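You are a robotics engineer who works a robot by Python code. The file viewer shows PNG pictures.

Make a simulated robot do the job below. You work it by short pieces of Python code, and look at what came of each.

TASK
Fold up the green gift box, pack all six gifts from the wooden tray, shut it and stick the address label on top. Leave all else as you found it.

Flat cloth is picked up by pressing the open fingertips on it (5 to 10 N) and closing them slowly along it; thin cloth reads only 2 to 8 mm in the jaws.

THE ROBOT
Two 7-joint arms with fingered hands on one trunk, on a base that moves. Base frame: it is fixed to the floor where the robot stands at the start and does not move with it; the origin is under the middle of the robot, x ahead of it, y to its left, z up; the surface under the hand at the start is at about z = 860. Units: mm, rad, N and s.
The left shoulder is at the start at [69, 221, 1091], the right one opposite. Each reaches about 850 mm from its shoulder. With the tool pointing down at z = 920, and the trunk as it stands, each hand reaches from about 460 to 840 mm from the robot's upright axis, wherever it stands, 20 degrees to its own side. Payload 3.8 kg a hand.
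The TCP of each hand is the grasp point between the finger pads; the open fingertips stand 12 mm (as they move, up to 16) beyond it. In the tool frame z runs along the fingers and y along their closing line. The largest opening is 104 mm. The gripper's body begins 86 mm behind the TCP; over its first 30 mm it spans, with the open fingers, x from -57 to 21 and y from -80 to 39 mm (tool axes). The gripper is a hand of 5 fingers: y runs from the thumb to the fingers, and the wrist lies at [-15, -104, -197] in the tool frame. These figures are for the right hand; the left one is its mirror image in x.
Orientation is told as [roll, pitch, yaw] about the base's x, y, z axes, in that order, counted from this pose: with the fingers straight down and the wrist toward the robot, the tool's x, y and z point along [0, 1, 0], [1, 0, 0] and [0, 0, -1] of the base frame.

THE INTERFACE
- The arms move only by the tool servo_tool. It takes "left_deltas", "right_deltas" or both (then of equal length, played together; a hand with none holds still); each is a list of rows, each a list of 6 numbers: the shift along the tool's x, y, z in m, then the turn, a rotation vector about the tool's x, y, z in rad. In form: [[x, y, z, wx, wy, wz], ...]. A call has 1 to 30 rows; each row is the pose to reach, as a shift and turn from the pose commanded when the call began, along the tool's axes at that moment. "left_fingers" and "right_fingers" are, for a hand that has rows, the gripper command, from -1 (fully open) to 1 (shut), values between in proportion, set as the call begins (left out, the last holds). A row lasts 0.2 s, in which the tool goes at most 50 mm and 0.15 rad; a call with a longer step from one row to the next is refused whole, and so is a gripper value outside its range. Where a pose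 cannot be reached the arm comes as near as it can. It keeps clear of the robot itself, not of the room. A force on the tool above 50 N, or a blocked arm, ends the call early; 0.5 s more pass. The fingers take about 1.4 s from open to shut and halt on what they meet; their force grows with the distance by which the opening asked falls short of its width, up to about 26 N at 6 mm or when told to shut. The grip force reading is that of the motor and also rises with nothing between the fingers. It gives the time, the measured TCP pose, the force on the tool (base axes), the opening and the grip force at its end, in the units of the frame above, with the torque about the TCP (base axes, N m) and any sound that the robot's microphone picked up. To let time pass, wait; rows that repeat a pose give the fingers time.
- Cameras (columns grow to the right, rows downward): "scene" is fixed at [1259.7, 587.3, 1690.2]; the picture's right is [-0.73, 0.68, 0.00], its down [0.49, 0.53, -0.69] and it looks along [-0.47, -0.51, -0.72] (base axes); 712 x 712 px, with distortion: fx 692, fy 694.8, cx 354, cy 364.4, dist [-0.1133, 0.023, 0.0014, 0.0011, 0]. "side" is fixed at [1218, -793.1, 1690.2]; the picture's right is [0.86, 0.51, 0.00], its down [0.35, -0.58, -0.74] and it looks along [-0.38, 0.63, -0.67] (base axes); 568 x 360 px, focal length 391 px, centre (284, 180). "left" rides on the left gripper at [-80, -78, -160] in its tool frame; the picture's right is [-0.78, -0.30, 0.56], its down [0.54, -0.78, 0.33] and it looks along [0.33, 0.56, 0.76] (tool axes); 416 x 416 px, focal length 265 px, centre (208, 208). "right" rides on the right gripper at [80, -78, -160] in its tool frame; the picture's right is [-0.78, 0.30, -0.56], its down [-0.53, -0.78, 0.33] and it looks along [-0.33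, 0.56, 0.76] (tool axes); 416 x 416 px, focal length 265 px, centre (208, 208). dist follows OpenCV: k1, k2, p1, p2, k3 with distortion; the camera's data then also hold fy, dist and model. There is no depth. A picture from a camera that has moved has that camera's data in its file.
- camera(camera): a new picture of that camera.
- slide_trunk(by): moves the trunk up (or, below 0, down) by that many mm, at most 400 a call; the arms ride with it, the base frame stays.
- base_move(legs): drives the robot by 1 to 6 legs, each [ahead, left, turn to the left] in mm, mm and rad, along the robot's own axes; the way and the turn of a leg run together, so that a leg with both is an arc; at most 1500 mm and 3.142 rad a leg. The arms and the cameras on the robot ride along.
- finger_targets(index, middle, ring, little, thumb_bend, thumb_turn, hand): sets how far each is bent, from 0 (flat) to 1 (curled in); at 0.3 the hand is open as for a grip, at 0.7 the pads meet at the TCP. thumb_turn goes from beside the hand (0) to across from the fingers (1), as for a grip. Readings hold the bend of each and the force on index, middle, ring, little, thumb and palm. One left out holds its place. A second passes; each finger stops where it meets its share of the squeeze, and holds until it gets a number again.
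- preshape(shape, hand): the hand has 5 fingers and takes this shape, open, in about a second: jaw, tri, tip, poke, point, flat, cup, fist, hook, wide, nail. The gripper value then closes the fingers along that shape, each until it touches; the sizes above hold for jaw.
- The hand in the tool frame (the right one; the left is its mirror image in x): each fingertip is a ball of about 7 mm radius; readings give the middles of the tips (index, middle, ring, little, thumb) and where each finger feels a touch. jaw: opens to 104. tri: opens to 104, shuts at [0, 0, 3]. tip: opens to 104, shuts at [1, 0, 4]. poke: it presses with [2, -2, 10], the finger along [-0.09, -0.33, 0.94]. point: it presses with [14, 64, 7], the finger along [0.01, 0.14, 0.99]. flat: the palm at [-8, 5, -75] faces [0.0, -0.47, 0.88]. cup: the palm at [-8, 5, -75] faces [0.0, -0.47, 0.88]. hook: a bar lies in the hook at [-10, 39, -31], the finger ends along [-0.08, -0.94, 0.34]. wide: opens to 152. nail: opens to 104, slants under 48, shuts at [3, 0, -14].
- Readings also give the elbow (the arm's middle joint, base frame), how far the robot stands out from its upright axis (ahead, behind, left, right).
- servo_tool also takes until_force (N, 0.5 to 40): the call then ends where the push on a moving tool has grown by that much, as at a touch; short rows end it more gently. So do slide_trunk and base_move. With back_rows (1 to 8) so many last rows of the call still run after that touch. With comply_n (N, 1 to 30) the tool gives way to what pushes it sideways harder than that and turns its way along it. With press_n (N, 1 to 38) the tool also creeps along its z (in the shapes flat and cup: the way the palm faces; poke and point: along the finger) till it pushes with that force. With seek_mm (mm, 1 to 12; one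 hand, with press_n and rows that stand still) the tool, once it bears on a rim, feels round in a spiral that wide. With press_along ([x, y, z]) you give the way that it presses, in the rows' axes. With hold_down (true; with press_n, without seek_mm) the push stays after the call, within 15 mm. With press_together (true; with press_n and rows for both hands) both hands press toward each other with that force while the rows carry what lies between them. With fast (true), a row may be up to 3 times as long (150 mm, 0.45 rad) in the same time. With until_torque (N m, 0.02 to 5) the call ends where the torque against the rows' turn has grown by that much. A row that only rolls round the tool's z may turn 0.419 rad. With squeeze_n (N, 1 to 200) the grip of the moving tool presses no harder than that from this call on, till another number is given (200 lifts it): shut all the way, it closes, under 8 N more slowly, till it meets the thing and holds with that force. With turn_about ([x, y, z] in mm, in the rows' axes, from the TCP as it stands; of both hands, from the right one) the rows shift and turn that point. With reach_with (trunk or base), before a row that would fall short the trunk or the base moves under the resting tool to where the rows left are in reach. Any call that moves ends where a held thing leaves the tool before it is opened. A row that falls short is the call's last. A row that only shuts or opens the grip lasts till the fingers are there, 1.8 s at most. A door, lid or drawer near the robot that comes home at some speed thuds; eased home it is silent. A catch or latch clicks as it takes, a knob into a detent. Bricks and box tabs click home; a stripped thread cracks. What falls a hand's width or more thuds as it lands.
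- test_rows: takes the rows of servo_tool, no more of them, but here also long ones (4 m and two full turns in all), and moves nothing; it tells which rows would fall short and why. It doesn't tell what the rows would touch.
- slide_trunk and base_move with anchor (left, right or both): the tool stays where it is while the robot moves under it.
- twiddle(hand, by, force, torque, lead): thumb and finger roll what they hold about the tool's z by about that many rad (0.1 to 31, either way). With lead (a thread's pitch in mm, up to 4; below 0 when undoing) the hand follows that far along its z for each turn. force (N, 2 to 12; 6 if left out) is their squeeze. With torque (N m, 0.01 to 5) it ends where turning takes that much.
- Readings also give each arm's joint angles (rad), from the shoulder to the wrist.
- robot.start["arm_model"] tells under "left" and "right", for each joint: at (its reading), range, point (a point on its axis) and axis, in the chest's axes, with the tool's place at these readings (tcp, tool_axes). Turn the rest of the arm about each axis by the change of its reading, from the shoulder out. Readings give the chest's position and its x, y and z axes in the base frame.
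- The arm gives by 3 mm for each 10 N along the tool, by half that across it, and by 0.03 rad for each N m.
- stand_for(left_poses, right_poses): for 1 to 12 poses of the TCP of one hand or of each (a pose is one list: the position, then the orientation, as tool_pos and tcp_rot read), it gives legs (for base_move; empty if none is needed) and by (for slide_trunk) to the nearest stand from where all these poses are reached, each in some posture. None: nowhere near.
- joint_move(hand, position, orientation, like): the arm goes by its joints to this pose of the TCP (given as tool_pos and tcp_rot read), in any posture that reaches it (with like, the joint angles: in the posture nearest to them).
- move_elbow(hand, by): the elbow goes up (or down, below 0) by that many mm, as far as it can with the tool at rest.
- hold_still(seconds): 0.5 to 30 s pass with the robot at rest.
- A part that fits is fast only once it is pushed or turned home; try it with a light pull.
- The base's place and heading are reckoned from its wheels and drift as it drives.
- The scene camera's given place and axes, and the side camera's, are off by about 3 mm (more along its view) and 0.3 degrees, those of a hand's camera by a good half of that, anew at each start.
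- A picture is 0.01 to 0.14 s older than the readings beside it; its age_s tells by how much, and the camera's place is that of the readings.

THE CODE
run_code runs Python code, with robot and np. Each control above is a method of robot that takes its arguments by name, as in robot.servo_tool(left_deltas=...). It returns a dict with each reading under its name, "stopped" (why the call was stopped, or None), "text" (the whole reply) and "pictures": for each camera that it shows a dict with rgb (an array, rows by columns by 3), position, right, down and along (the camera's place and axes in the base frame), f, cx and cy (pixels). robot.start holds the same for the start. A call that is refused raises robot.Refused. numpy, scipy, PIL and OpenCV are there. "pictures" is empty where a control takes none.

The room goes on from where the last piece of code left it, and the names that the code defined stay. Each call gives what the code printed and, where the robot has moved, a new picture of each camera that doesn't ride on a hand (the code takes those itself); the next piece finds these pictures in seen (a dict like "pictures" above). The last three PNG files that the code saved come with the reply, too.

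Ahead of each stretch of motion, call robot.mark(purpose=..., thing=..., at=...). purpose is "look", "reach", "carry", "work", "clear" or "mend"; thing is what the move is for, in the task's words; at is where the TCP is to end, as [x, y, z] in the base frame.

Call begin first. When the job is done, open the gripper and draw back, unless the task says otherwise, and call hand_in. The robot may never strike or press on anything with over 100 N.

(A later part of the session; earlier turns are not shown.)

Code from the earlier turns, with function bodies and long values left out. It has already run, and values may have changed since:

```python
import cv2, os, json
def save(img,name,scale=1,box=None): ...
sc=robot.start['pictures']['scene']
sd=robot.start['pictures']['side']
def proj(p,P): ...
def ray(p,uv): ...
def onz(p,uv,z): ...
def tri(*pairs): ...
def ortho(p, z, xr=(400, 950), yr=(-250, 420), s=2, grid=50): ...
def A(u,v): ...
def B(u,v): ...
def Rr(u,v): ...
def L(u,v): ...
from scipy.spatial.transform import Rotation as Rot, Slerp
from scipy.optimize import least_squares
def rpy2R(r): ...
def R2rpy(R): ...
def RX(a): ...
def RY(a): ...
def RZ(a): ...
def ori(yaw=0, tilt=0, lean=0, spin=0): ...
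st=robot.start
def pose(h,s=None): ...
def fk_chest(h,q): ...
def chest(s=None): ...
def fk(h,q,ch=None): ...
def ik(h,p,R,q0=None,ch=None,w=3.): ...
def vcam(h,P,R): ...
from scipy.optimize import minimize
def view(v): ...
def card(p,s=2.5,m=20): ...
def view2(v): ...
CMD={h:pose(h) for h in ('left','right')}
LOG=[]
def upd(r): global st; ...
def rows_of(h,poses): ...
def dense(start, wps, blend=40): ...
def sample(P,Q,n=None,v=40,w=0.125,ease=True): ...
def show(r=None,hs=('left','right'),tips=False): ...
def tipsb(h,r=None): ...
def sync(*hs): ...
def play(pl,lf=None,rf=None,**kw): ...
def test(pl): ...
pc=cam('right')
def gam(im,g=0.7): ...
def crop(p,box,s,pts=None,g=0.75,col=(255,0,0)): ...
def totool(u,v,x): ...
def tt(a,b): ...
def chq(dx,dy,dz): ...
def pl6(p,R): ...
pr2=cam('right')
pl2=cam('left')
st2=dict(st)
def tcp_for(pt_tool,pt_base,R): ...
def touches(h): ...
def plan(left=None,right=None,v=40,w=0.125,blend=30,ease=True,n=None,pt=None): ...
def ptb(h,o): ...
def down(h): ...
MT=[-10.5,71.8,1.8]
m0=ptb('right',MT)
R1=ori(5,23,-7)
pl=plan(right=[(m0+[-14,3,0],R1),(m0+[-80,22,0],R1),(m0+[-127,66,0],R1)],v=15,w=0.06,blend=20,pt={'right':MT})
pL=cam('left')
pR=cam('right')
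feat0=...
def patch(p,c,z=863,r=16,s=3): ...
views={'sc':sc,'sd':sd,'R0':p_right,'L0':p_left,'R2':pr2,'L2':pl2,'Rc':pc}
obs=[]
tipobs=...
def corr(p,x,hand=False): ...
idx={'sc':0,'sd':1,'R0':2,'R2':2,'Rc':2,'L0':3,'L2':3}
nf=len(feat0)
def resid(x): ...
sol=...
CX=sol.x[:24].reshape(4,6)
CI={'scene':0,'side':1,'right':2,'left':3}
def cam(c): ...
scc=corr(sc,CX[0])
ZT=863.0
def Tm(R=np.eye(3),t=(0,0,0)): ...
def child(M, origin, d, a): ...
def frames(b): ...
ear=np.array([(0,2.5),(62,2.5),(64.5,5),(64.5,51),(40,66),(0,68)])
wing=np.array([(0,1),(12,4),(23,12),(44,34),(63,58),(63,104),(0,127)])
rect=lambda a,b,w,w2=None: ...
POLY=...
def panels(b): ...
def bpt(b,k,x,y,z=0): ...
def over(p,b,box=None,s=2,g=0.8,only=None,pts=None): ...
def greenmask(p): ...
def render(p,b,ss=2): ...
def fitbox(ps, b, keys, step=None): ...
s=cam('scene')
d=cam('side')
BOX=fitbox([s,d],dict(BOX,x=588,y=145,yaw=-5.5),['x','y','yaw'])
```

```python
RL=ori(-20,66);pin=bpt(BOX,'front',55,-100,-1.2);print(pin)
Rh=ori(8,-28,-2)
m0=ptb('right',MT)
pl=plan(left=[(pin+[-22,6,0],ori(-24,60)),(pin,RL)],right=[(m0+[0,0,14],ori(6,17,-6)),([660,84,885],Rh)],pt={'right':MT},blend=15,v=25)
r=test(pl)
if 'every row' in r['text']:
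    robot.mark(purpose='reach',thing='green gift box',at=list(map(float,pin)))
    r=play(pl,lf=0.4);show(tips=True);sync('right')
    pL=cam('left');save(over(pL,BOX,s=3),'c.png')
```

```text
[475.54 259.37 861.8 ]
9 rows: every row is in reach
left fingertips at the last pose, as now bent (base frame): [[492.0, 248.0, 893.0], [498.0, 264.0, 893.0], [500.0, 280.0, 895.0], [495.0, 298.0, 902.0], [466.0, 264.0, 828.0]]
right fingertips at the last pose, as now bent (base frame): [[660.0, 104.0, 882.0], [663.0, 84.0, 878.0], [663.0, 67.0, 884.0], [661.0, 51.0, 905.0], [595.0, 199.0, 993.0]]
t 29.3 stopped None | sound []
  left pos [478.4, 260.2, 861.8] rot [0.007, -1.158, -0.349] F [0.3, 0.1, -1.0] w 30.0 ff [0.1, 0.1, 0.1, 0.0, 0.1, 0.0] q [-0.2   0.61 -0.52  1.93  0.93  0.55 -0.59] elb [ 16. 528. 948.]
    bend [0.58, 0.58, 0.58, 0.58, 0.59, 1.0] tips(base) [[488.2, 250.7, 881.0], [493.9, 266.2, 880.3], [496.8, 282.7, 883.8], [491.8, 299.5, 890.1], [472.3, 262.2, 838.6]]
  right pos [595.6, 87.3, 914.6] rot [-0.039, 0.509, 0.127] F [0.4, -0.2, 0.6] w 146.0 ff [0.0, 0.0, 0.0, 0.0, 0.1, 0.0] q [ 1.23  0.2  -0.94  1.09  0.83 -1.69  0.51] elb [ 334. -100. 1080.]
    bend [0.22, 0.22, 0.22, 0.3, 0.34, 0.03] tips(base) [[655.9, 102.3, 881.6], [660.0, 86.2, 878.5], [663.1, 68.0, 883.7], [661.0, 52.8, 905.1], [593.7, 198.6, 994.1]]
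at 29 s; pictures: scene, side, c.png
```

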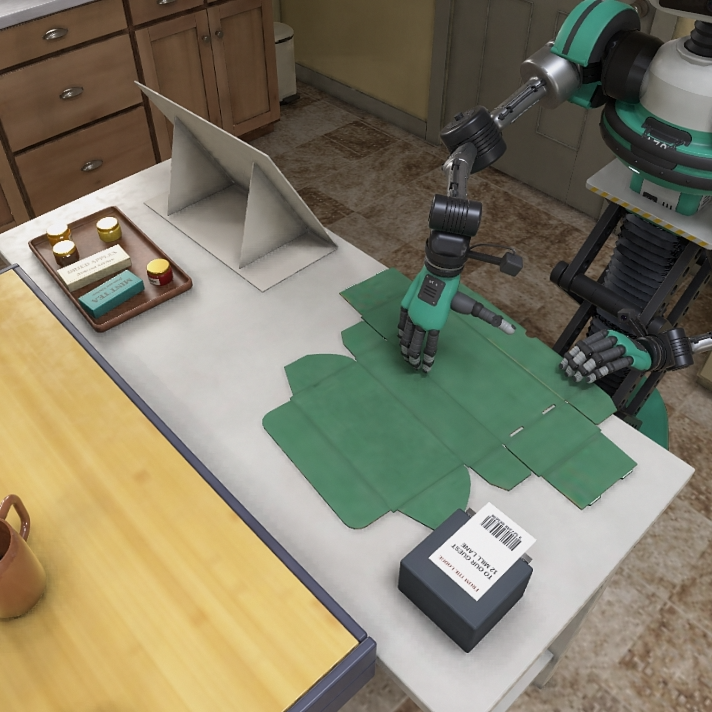

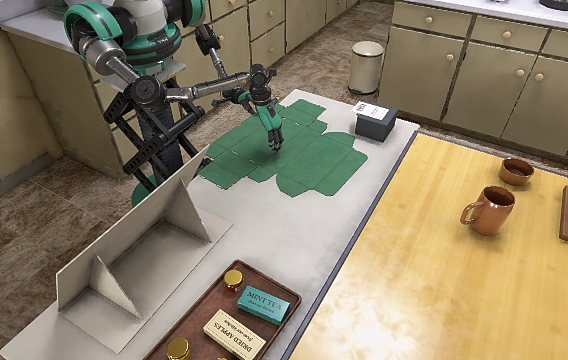

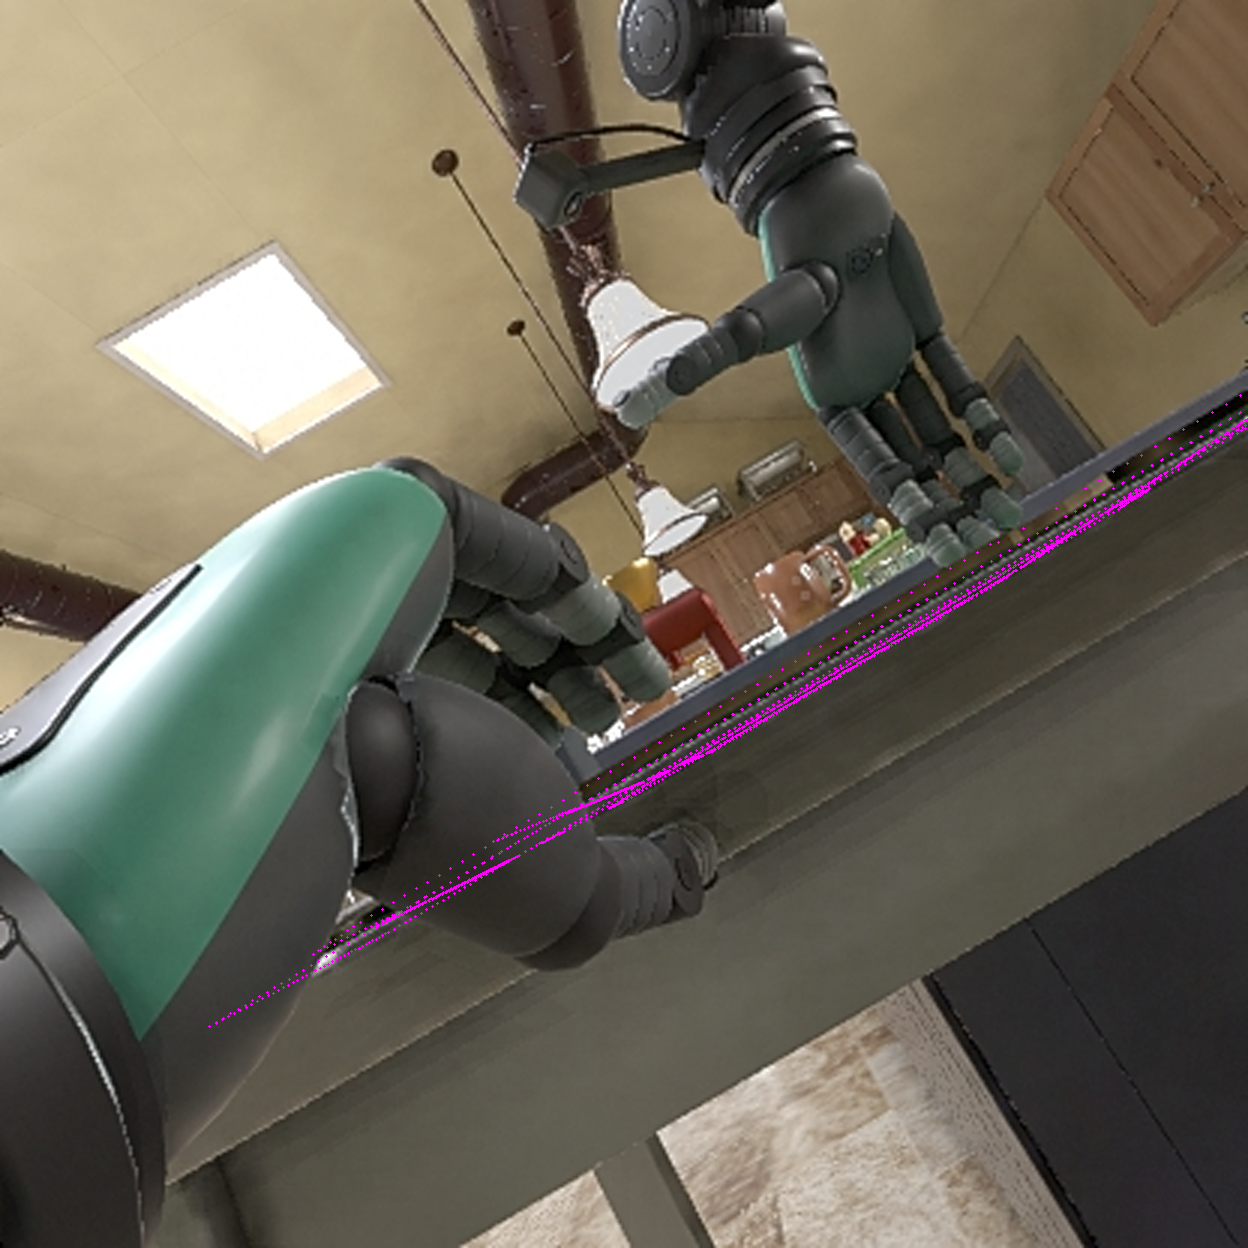

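```python
s=cam('scene');d=cam('side');BOX=fitbox([s,d],BOX,['x','y','yaw'])
sync('left');P,R=CMD['left']
loc=np.linalg.inv(frames(BOX)['base'])@np.r_[P+R@[0,0,3],1];print('pinch in blank frame',loc)
goal=bpt(dict(BOX,x=547.5,y=150,yaw=0),'base',*loc[:3])-(R@[0,0,3]);print(goal)
robot.mark(purpose='work',thing='green gift box',at=list(map(float,goal)))
r=upd(robot.servo_tool(left_deltas=[[0]*6],left_fingers=1,squeeze_n=8));show(hs=['left'],tips=True);touches('left')
if r['left_grip_width']<9 and r['left_finger forces'][4]>2:
    pl=plan(left=[(P+[-26,-8,0],R),(goal,RZ(-BOX['yaw'])@R)],v=12,w=0.04,blend=10)
    r=play(pl);show(hs=['left'],tips=True);touches('left')
    s=cam('scene');d=cam('side');BOX=fitbox([s,d],dict(BOX,x=547.5,y=150,yaw=0),['x','y','yaw'])
save(over(s,BOX,(260,220,700,550),3),'a.png')
```

```text
{'x': 586.2, 'y': 145.1, 'yaw': -6.0} 2708
pinch in blank frame [-116.57  102.56   -2.4     1.  ]
[428.34 253.48 861.8 ]
t 31.2 stopped None | sound []
  left pos [477.4, 260.3, 861.5] rot [0.017, -1.163, -0.36] F [2.5, 0.3, 2.6] w 2.3 ff [3.4, 4.3, 2.9, 0.1, 8.3, 0.1] q [-0.2   0.61 -0.52  1.93  0.92  0.55 -0.59] elb [ 18. 528. 945.]
    bend [0.69, 0.69, 0.7, 0.71, 0.71, 1.0] tips(base) [[481.2, 252.7, 867.2], [488.1, 268.4, 867.7], [490.2, 284.6, 867.8], [483.5, 303.2, 871.3], [477.9, 260.3, 853.8]]
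touch raw [[-5.3, 3.7, 6.1], [11.9, 3.8, 8.1], [26.4, 1.8, 3.3], None, [0.0, -4.8, -6.4]]
  finger 0 base [482.3 252.9 862.4] from tip (tool) [ 0.5 -4.   2.7] d 4.9
  finger 1 base [489.8 268.5 861.9] from tip (tool) [ 0.6 -4.7  3.8] d 6.1
  finger 2 base [489.8 283.9 862. ] from tip (tool) [-0.8 -5.3  2.2] d 5.8
  finger 4 base [470.1 262.9 859.6] from tip (tool) [-0.1  2.1 -9.9] d 10.1
t 33.1 stopped None | sound []
  left pos [427.1, 253.3, 864.1] rot [0.004, -1.159, -0.243] F [1.2, -0.7, 2.7] w 2.3 ff [4.1, 3.5, 2.6, 0.1, 8.0, 0.0] q [-0.39  0.55 -0.51  2.04  0.94  0.63 -0.77] elb [-32. 513. 948.]
    bend [0.7, 0.69, 0.7, 0.71, 0.71, 1.0] tips(base) [[431.7, 246.2, 869.8], [435.3, 261.3, 870.4], [435.4, 279.0, 869.8], [428.2, 297.3, 872.5], [427.6, 253.3, 856.4]]
touch raw [[-6.4, 2.9, 5.3], [10.2, 2.7, 5.0], [26.2, 1.8, 2.0], None, [-0.6, -5.0, -5.4]]
  finger 0 base [431.4 245.7 864.6] from tip (tool) [-0.6 -4.8  1.9] d 5.2
  finger 1 base [435.  261.9 864.6] from tip (tool) [ 0.5 -5.5  1.9] d 5.8
  finger 2 base [435.8 278.1 865. ] from tip (tool) [-0.7 -4.2  2.5] d 4.9
  finger 4 base [420.2 254.4 861.7] from tip (tool) [-0.7  1.9 -8.9] d 9.1
{'x': 543.6, 'y': 145.6, 'yaw': -1.6} 3683
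at 33 s; pictures: scene, side, a.png
```

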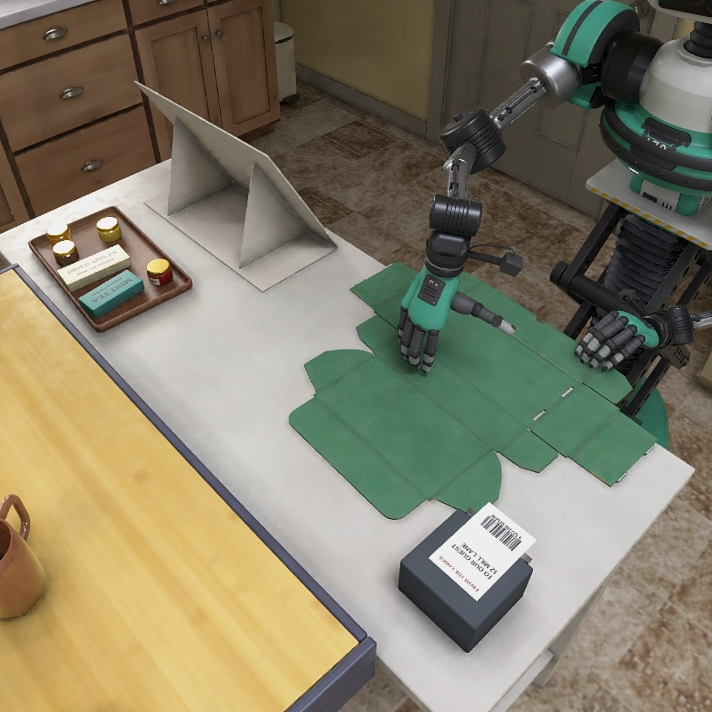

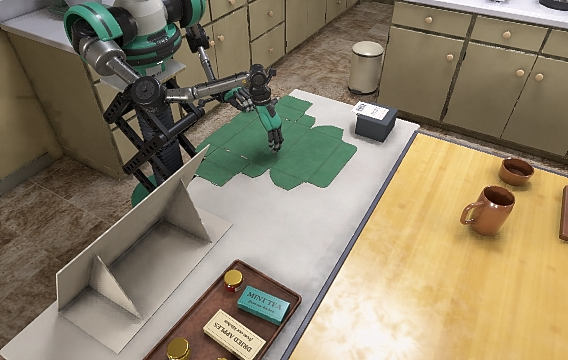

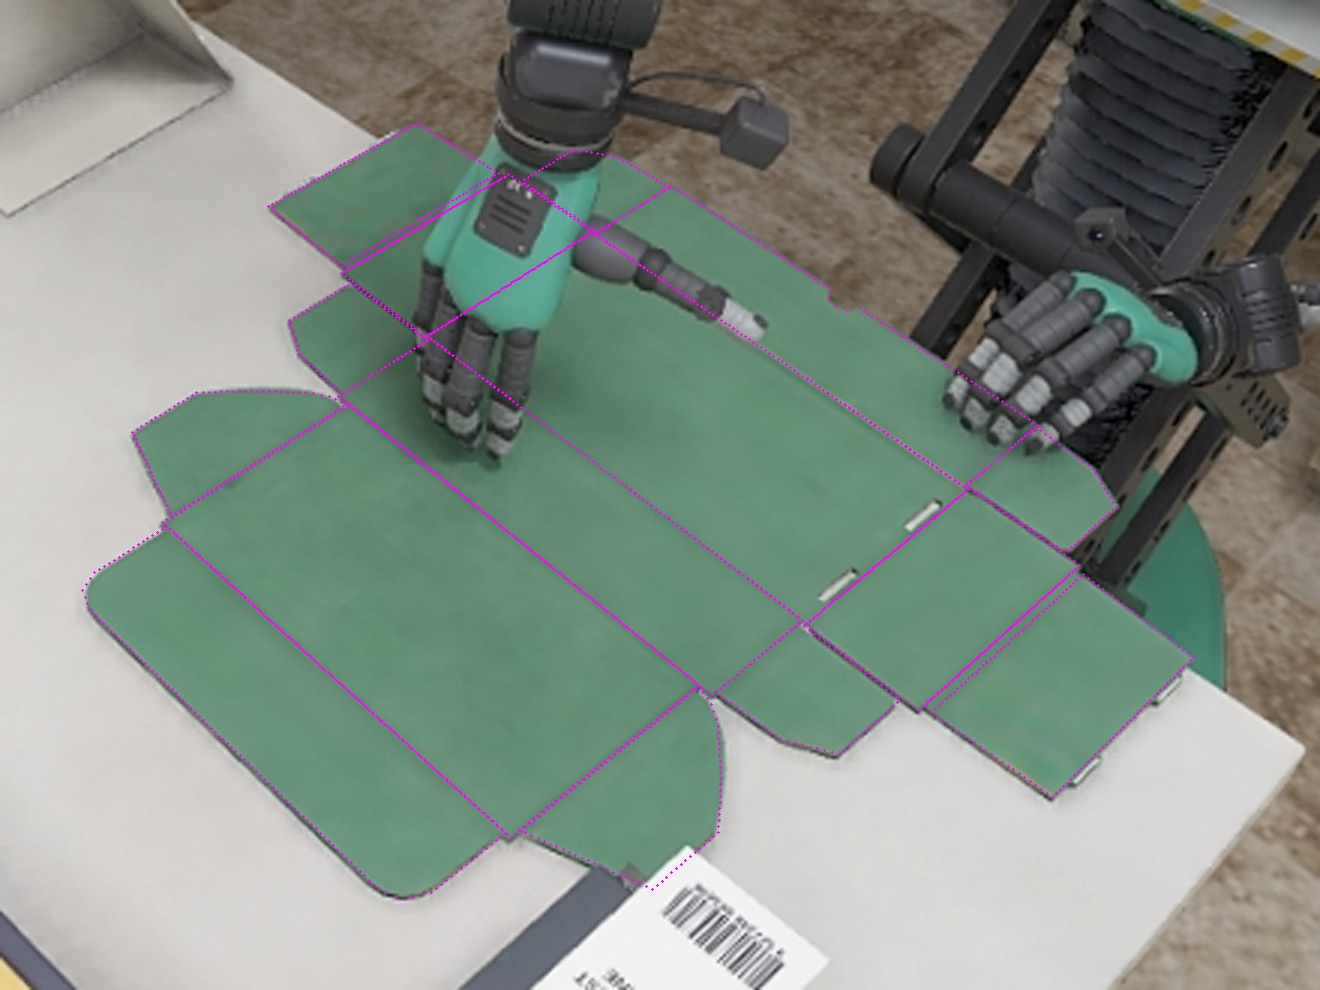

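```python
KN=np.array([[14,30,-78],[-8,32,-78],[-29,28,-77],[-48,18,-74],[8,-28,-96.]]);FL=[86,96,90,72,104]
def chain(a,b,L,out,fr):
    d=b-a;D=np.linalg.norm(d);u=d/D;n=out-u*(out@u);n/=np.linalg.norm(n)
    ks=np.linspace(0,1.3,60);fr=np.array(fr)*L
    for k in ks:
        ang=np.array([0,-k,-1.8*k]);v=np.c_[np.cos(ang),np.sin(ang)]*fr[:,None];c=v.sum(0)
        if np.linalg.norm(c)<=D:break
    th=-np.arctan2(c[1],c[0]);Rm=np.array([[np.cos(th),-np.sin(th)],[np.sin(th),np.cos(th)]]);p=np.cumsum(v@Rm.T,0)*D/np.linalg.norm(c)
    return [a]+[a+x*u+y*n for x,y in p]
def jawtips(w):
    t=np.array([[6,7,4],[-11,7,4.5],[-27,8,0],[-42,10,-12],[0,-8,3.]]);t[:4,1]+=w/2;t[4,1]-=w/2
    if w>60:t[3,2]-=7*(w-60)/44
    return t
def hand_spheres(h,tips):
    tips=np.array(tips,float).copy();S=[]
    def cap(a,b,r0,r1,name):
        n=max(2,int(np.linalg.norm(np.subtract(b,a))/6))
        for t in np.linspace(0,1,n):S.append((*(np.array(a)*(1-t)+np.array(b)*t),r0*(1-t)+r1*t,name))
    ring=np.array([-15,-60,-133.])
    for i in range(5):
        c=chain(KN[i],tips[i],FL[i],np.array([0,1,-.3]) if i<4 else np.array([0.3,-1,-.3]),[.515,.3,.185] if i<4 else [.44,.33,.23])
        rr=[9,9,8,6.5] if i<4 else [14,11,9,7]
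        for j in range(3):cap(c[j],c[j+1],rr[j],rr[j+1],i)
        if i<4:cap(KN[i],ring+[(KN[i][0]+15)*.5,0,0],12,16,5)
    cap(ring+[0,-8,-12],[-15,-104,-197],34,40,6);cap([80,-78,-160],[80,-92,-178],20,20,7);cap([10,-85,-170],[80,-88,-172],9,9,7)
    S=np.array(S)
    if h=='left':S[:,0]*=-1
    return S
def curtips(h):
    t=np.array(st[h+'_fingertips'],float)
    if h=='left':t[:,0]*=-1
    return t
NAMES=['idx','mid','ring','lit','thumb','palm','wrist','cam','fore','upper']
def world_spheres(h,P,R,tips=None,q=None):
    S=hand_spheres(h,curtips(h) if tips is None else tips);W=S.copy();W[:,:3]=S[:,:3]@R.T+P
    if q is not None:
        pt=fk(h,q)[2];E=[(*(pt[5]*(1-t)+pt[3]*t),42 if t<.15 else (52 if t>.85 else 30),8) for t in np.linspace(0,1,25)]+[(*(pt[1]*(1-t)+pt[3]*t),45,9) for t in np.linspace(0.3,1,12)]
        W=np.vstack([W,E])
    return W
def polydist(Pl,poly,th=2.7):
    # Pl: points in panel frame (z=0 inner face)
    a=poly;b=np.roll(poly,-1,0);e=b-a;w=Pl[:,None,:2]-a[None];t=np.clip((w*e).sum(2)/(e*e).sum(1),0,1);d2=np.linalg.norm(w-t[...,None]*e,axis=2).min(1)
    x,y=Pl[:,0:1],Pl[:,1:2];cr=((a[:,1]>y)!=(b[:,1]>y))&(x<(e[:,0])*(y-a[:,1])/(e[:,1]+1e-9)+a[:,0]);inside=cr.sum(1)%2==1
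    dz=np.maximum(np.abs(Pl[:,2]+th/2)-th/2,0);return np.hypot(np.where(inside,0,d2),dz)
EAS=[(np.array([527,-243,863.]),np.array([8,-419,0.]),np.array([150,0,260.]))]
def envdist(W):
    o={}
    X=W[:,:3];dx=np.maximum(498-X[:,0],0);dy=np.maximum(X[:,1]-503,0);dz=np.maximum(np.maximum(X[:,2]-860.3,760-X[:,2]),0);o['table']=np.sqrt(dx**2+dy**2+dz**2)
    a,u,v=EAS[0];s_=np.clip((X-a)@u/(u@u),0,1);t_=np.clip((X-a)@v/(v@v),0,1);o['easel']=np.linalg.norm(X-(a+s_[:,None]*u+t_[:,None]*v),axis=1)-2
    lo=np.array([805,326,860]);hi=np.array([947,450,942]);o['printer']=np.linalg.norm(np.maximum(np.maximum(lo-X,X-hi),0),axis=1)
    return o
def clear(W,b,lim=12,env=True):
    D={}
    if b is not None:
        F=frames(b)
        for k in POLY:
            Pl=(np.c_[W[:,:3],np.ones(len(W))]@np.linalg.inv(F[k]).T)[:,:3];D[k]=polydist(Pl,POLY[k])
    if env:D.update(envdist(W))
    out=[]
    for k,d in D.items():
        d=d-W[:,3]
        for n in np.unique(W[d<lim,4]):out.append((round(float(d[W[:,4]==n].min())),NAMES[int(n)],k))
    return ' '.join(f'{n}-{k}:{v}' for v,n,k in sorted(out)[:9])
def handgap(W1,W2): return round(float((np.linalg.norm(W1[:,None,:3]-W2[None,:,:3],axis=2)-W1[:,None,3]-W2[None,:,3]).min()))
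Pr,Rr_=pose('right');Pr=Pr+[0,0,-7];WR=world_spheres('right',Pr,Rr_,q=ik('right',Pr,Rr_)[0])
TH=lambda w:np.array([0,-8-w/2,3.])
def T1(phi,w=18):
    b=dict(BOX,pitch=phi,b=phi);rel=66-min(phi,15);R=RY(phi)@ori(-14,rel)
    return b,bpt(b,'front',49,-107,-9.5),R
for phi in (0,20,40,50,55,60,65,70):
    b,t,R=T1(phi);P=tcp_for(TH(18),t,R);q,e,_,m=ik('left',P,R);WL=world_spheres('left',P,R,jawtips(18),q)
    print(phi,P.round(),round(e),round(m,2),'| R:',clear(WR,b,25),'| L:',clear(WL,b,6),'| gap',handgap(WR,WL))
```

```text
0 [432. 255. 870.] 0 0.42 | R: mid-back:-1 idx-back:2 mid-table:2 ring-back:4 idx-table:5 ring-table:7 mid-lid:14 ring-lid:15 idx-lid:21 | L: thumb-front:0 | gap 169
20 [449. 254. 930.] 3 0.0 | R: mid-back:-1 idx-back:2 mid-table:2 ring-back:4 idx-table:5 ring-table:7 mid-lid:14 ring-lid:15 idx-lid:21 | L: thumb-front:-5 | gap 120
40 [482. 253. 983.] 0 0.12 | R: mid-back:-1 idx-back:2 mid-table:2 ring-back:4 idx-table:5 ring-table:7 mid-lid:14 ring-lid:15 idx-lid:21 | L: thumb-front:-5 | gap 85
50 [ 505.  252. 1004.] 0 0.31 | R: mid-back:-1 idx-back:2 mid-table:2 ring-back:4 idx-table:5 ring-table:7 mid-lid:14 ring-lid:15 idx-lid:21 | L: thumb-front:-5 | gap 63
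55 [ 518.  252. 1014.] 0 0.36 | R: mid-back:-1 idx-back:2 mid-table:2 ring-back:4 idx-table:5 ring-table:7 mid-lid:14 ring-lid:15 idx-lid:21 | L: thumb-front:-5 | gap 52
60 [ 531.  251. 1022.] 0 0.24 | R: mid-back:-1 idx-back:2 mid-table:2 ring-back:4 idx-table:5 ring-table:7 mid-lid:14 ring-lid:15 idx-lid:21 | L: thumb-front:-5 | gap 44
65 [ 545.  251. 1028.] 0 0.24 | R: mid-back:-1 idx-back:2 mid-table:2 ring-back:4 idx-table:5 ring-table:7 mid-lid:14 ring-lid:15 idx-lid:21 | L: thumb-front:-5 | gap 41
70 [ 560.  251. 1034.] 0 0.31 | R: mid-back:-1 idx-back:2 mid-table:2 ring-back:4 idx-table:5 ring-table:7 mid-lid:14 ring-lid:15 thumb-base:15 | L: thumb-front:-5 | gap 43
at 33 s; pictures: none, as the robot has not moved
```

```python
def T1(phi,w=18):
    b=dict(BOX,pitch=phi,b=phi);rel=66-min(phi*.9,14);R=RY(phi)@ori(-14-min(phi,20)*.6*max(0,1-max(phi-25,0)/30),rel)
    return b,bpt(b,'front',52,-107,-10.5),R
for phi in (0,10,20,30,40,55,66):
    b,t,R=T1(phi);P=tcp_for(TH(18),t,R);q,e,_,m=ik('left',P,R);WL=world_spheres('left',P,R,jawtips(18),q)
    print(phi,P.round(),round(e),round(m,2),'| L:',clear(WL,b,8),'| gap',handgap(WR,WL))
sync('left')
pl=plan(left=[T1(p)[1:] for p in range(4,67,2)],pt={'left':TH(18)},v=18,w=0.1,blend=0)
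r=test(pl)
```

```text
0 [429. 255. 869.] 0 0.42 | L: thumb-front:1 | gap 172
10 [435. 254. 900.] 0 0.12 | L: thumb-front:-1 | gap 146
20 [445. 252. 930.] 0 0.02 | L: thumb-front:-3 | gap 121
30 [459. 252. 959.] 0 0.02 | L: thumb-front:-2 | gap 103
40 [479. 252. 985.] 0 0.11 | L: thumb-front:-2 | gap 87
55 [ 515.  252. 1016.] 0 0.35 | L: thumb-front:-2 mid-front:8 | gap 54
66 [ 546.  251. 1032.] 0 0.23 | L: thumb-front:-2 mid-front:8 | gap 42
17 rows: every row is in reach
left fingertips at the last pose, as now bent (base frame): [[552.0, 243.0, 1026.0], [554.0, 259.0, 1022.0], [555.0, 276.0, 1023.0], [557.0, 294.0, 1031.0], [539.0, 251.0, 1029.0]]
at 33 s; pictures: scene, side
```

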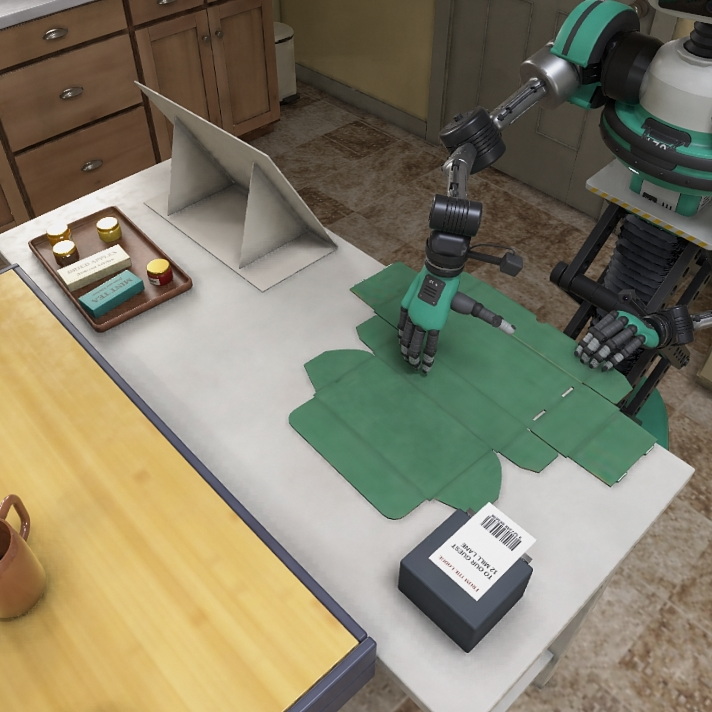

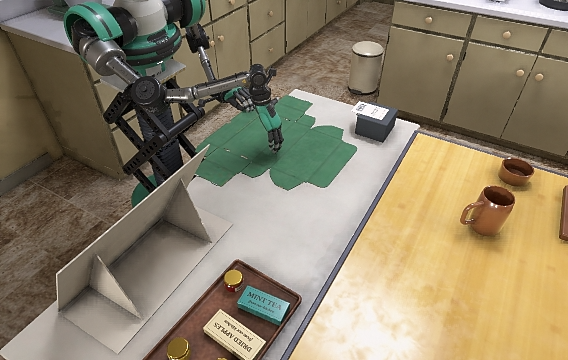

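```python
sync('right');P,R=CMD['right']
robot.mark(purpose='work',thing='green gift box',at=list(map(float,pl['left'][-1][0])))
r=play({'right':[(P+[-2,0,-2],R),(P+[-3,0,-4],R),(P+[-3,0,-4],R),(P+[-3,0,-4],R),(P+[-3,0,-4],R)]},press_n=10,press_along=down('right'),hold_down=True);show(hs=['right'],tips=True);touches('right')
pl=plan(left=[T1(p)[1:] for p in range(4,31,2)],pt={'left':TH(18)},v=16,w=0.1,blend=0)
r=play(pl,lf=0.65);show(tips=True);touches('left');touches('right')
s=cam('scene');d=cam('side');b1=fitbox([s,d],dict(BOX,pitch=30,b=30),['x','y','yaw','pitch','b','f'])
save(over(s,b1,(260,180,700,550),3),'a.png');save(over(d,b1,(170,60,390,220),6),'b.png')
```

```text
t 34.6 stopped None | sound []
  right pos [594.2, 87.3, 904.6] rot [-0.043, 0.484, 0.125] F [-2.0, -0.7, 11.0] w 146.0 ff [0.0, 10.9, 0.1, 0.0, 0.1, 0.1] q [ 1.21  0.21 -0.94  1.13  0.81 -1.67  0.53] elb [ 329. -110. 1076.]
    bend [0.22, 0.23, 0.22, 0.3, 0.34, 0.03] tips(base) [[655.3, 102.3, 873.1], [658.0, 84.0, 869.9], [662.5, 68.0, 875.4], [659.8, 52.8, 896.7], [590.3, 198.6, 984.0]]
touch raw [None, [-5.5, 75.7, 9.5], None, None, None]
  finger 1 base [657.1  89.3 861.2] from tip (tool) [5.7 3.9 7.6] d 10.3
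t 38.0 stopped None | sound []
  left pos [457.6, 251.9, 957.6] rot [-0.226, -0.413, -0.276] F [-2.7, 1.3, -0.2] w 18.0 ff [0.0, 0.0, 0.1, 0.0, 2.4, 0.0] q [-0.05  0.23 -0.12  2.46  0.41 -1.19  0.11] elb [ 48. 437. 903.]
    bend [0.63, 0.63, 0.63, 0.63, 0.63, 1.0] tips(base) [[471.1, 241.0, 961.6], [477.0, 256.7, 958.0], [482.3, 273.7, 959.1], [485.9, 289.7, 967.6], [444.3, 256.4, 947.9]]
  right pos [594.7, 88.7, 908.1] rot [-0.043, 0.474, 0.119] F [2.6, 1.2, 12.7] w 146.0 ff [0.0, 12.7, 0.1, 0.0, 0.0, 0.1] q [ 1.21  0.21 -0.94  1.14  0.8  -1.67  0.54] elb [ 331. -107. 1073.]
    bend [0.22, 0.22, 0.22, 0.3, 0.34, 0.03] tips(base) [[656.2, 103.4, 877.2], [658.8, 85.0, 874.1], [663.1, 69.1, 879.6], [658.2, 53.1, 901.7], [590.7, 199.9, 987.6]]
touch raw [None, None, None, None, [1.3, -18.0, -15.0]]
  finger 4 base [437.5 262.4 963.5] from tip (tool) [ -0.1  -1.3 -18. ] d 18.0
touch raw [None, [-8.2, 77.1, 9.4], None, None, None]
  finger 1 base [659.7  87.8 864.9] from tip (tool) [3.  5.3 7.5] d 9.7
{'x': 546.6, 'y': 148.6, 'yaw': -2.8, 'pitch': 29.7, 'b': 29.7, 'f': 1.0} 3618
at 38 s; pictures: scene, side, a.png, b.png
```

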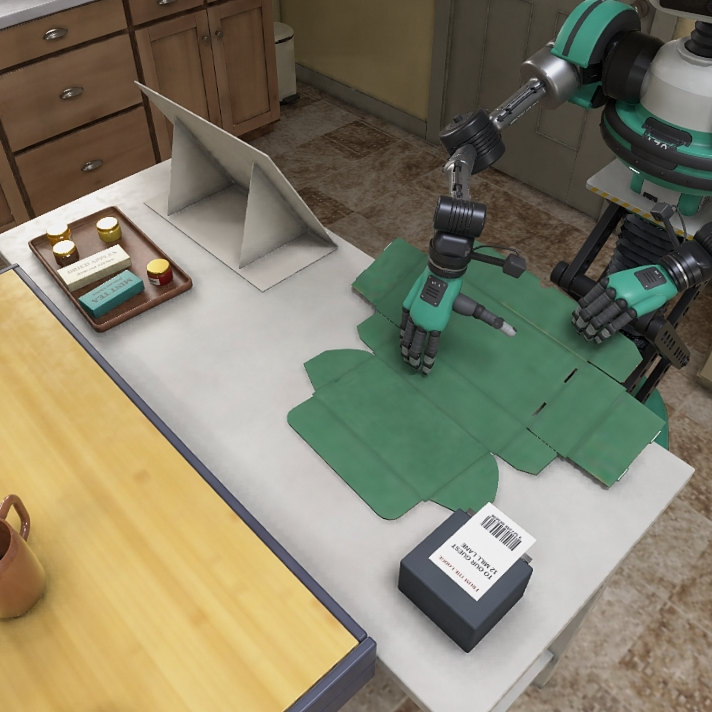

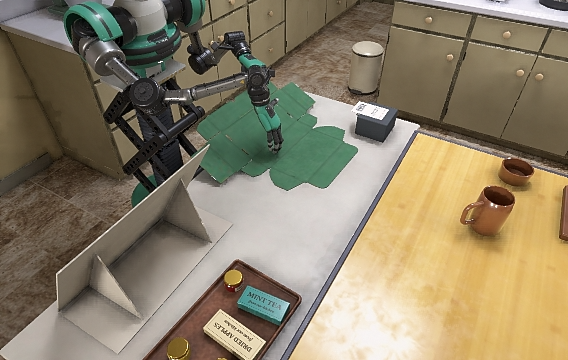

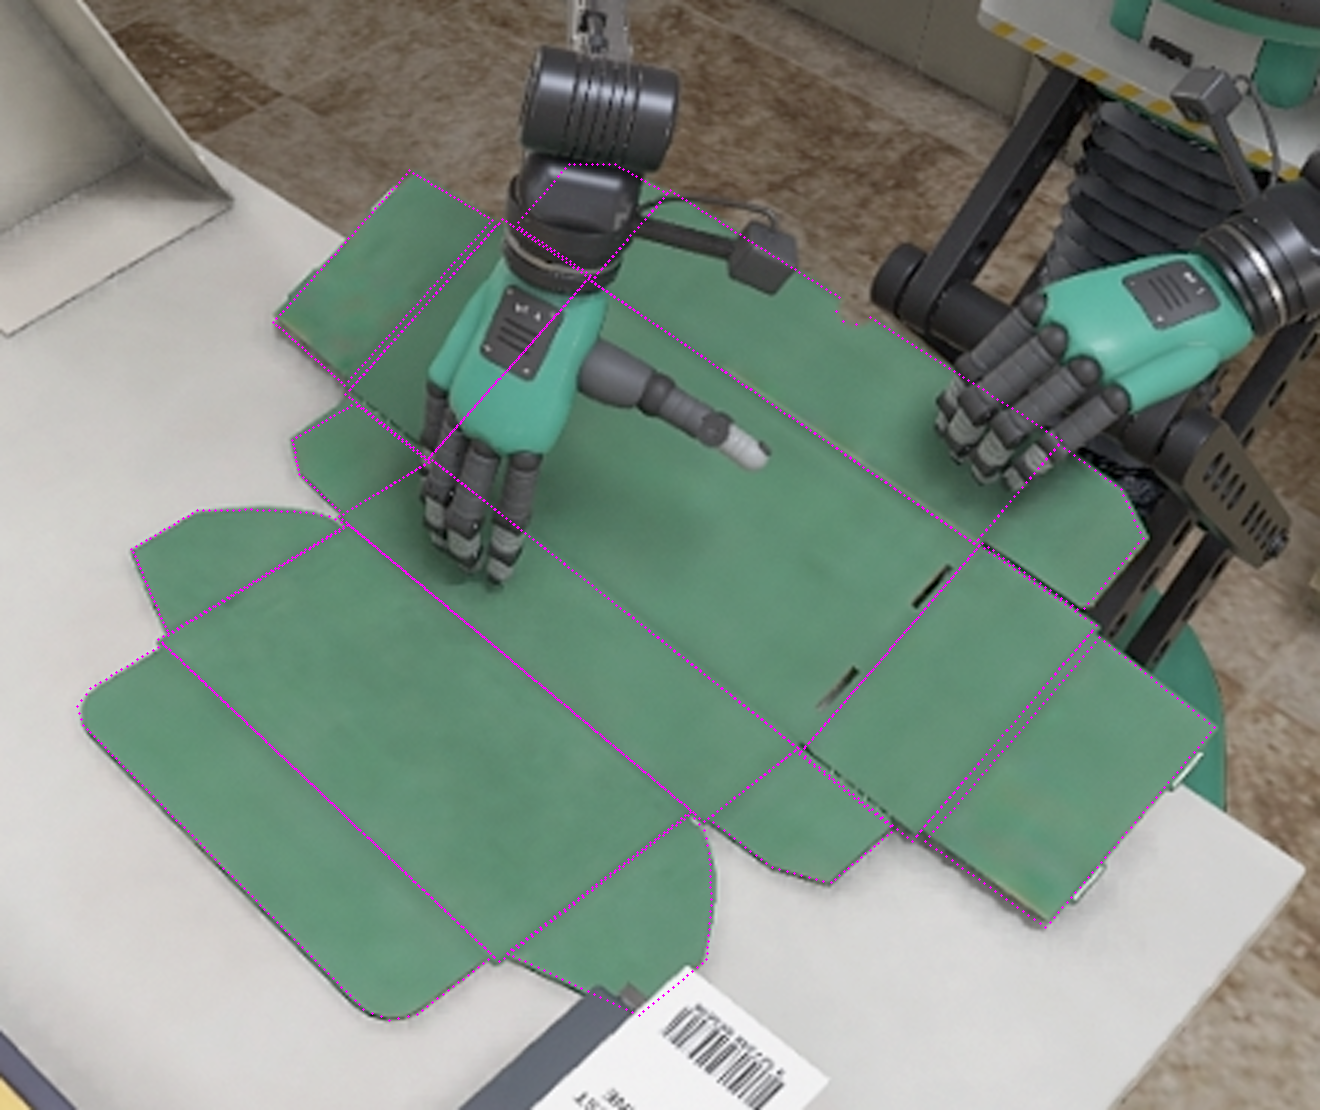

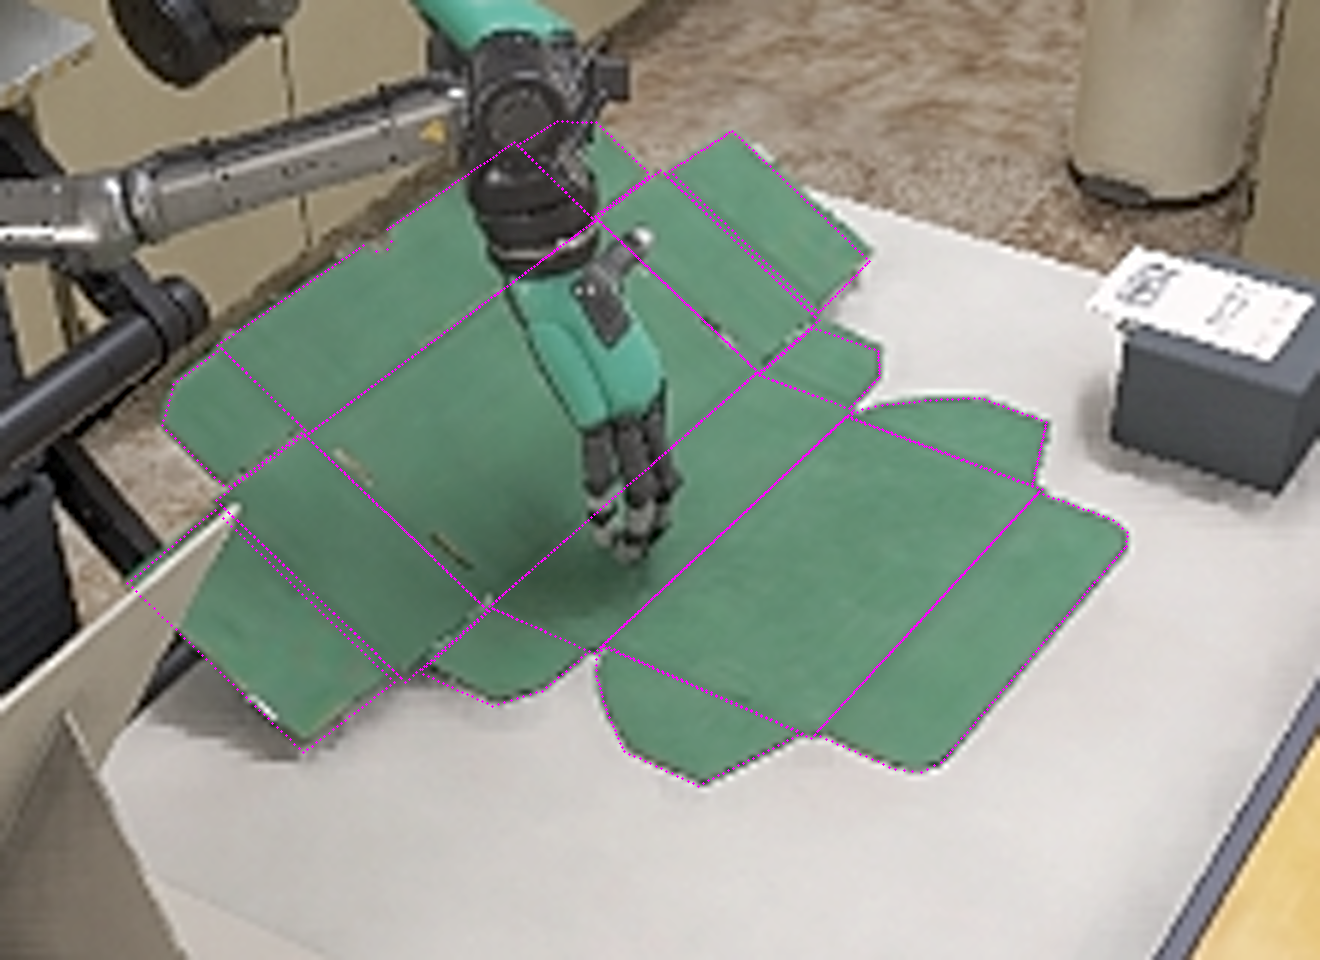

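```python
BOX.update(x=546.6,y=148.6,yaw=-2.8)
def T1(phi,w=18,r_=54):
    b=dict(BOX,pitch=phi,b=phi);rel=66-min(phi*.9,14);R=RY(phi)@ori(-14-min(phi,20)*.6*max(0,1-max(phi-25,0)/30),rel)
    return b,bpt(b,'front',r_,-104,-10.5),R
pl=plan(left=[T1(p)[1:] for p in range(34,67,2)],pt={'left':TH(18)},v=16,w=0.1,blend=0)
r=play(pl);show(tips=True);touches('left');touches('right')
s=cam('scene');d=cam('side');b1=fitbox([s,d],dict(BOX,pitch=66,b=66),['x','y','yaw','pitch','b','f'])
save(over(s,b1,(260,150,700,550),3),'a.png');save(over(d,b1,(170,60,390,220),6),'b.png')
```

```text
t 40.5 stopped None | sound []
  left pos [549.2, 252.2, 1033.1] rot [-0.227, 0.23, -0.158] F [-1.9, -0.1, -0.2] w 17.9 ff [0.0, 0.0, 0.0, 0.1, 1.6, 0.0] q [ 0.92  0.26 -0.36  1.76  0.66 -1.93  0.53] elb [ 293.  441. 1015.]
    bend [0.63, 0.63, 0.63, 0.63, 0.63, 1.0] tips(base) [[563.1, 243.1, 1026.7], [564.8, 259.7, 1023.0], [568.5, 277.2, 1023.6], [575.4, 292.6, 1030.9], [531.6, 252.7, 1033.8]]
  right pos [594.5, 88.6, 905.8] rot [-0.045, 0.475, 0.118] F [2.9, 0.7, 12.4] w 146.0 ff [0.0, 12.0, 0.1, 0.0, 0.0, 0.0] q [ 1.21  0.21 -0.94  1.13  0.8  -1.67  0.53] elb [ 331. -107. 1073.]
    bend [0.22, 0.22, 0.22, 0.3, 0.34, 0.03] tips(base) [[656.0, 103.2, 874.8], [659.8, 85.0, 871.4], [662.9, 68.9, 877.3], [657.9, 52.9, 899.5], [590.5, 200.0, 985.1]]
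touch raw [None, None, None, None, [-1.0, -17.9, -15.5]]
  finger 4 base [ 535.8  256.9 1052.1] from tip (tool) [  0.5  -0.7 -19.2] d 19.2
touch raw [None, [-6.8, 79.1, 8.0], None, None, None]
  finger 1 base [661.7  89.4 862.8] from tip (tool) [4.4 6.1 6.4] d 9.9
{'x': 549.2, 'y': 151.8, 'yaw': -4.1, 'pitch': 64.6, 'b': 64.4, 'f': 1.7} 3569
at 41 s; pictures: scene, side, a.png, b.png
```

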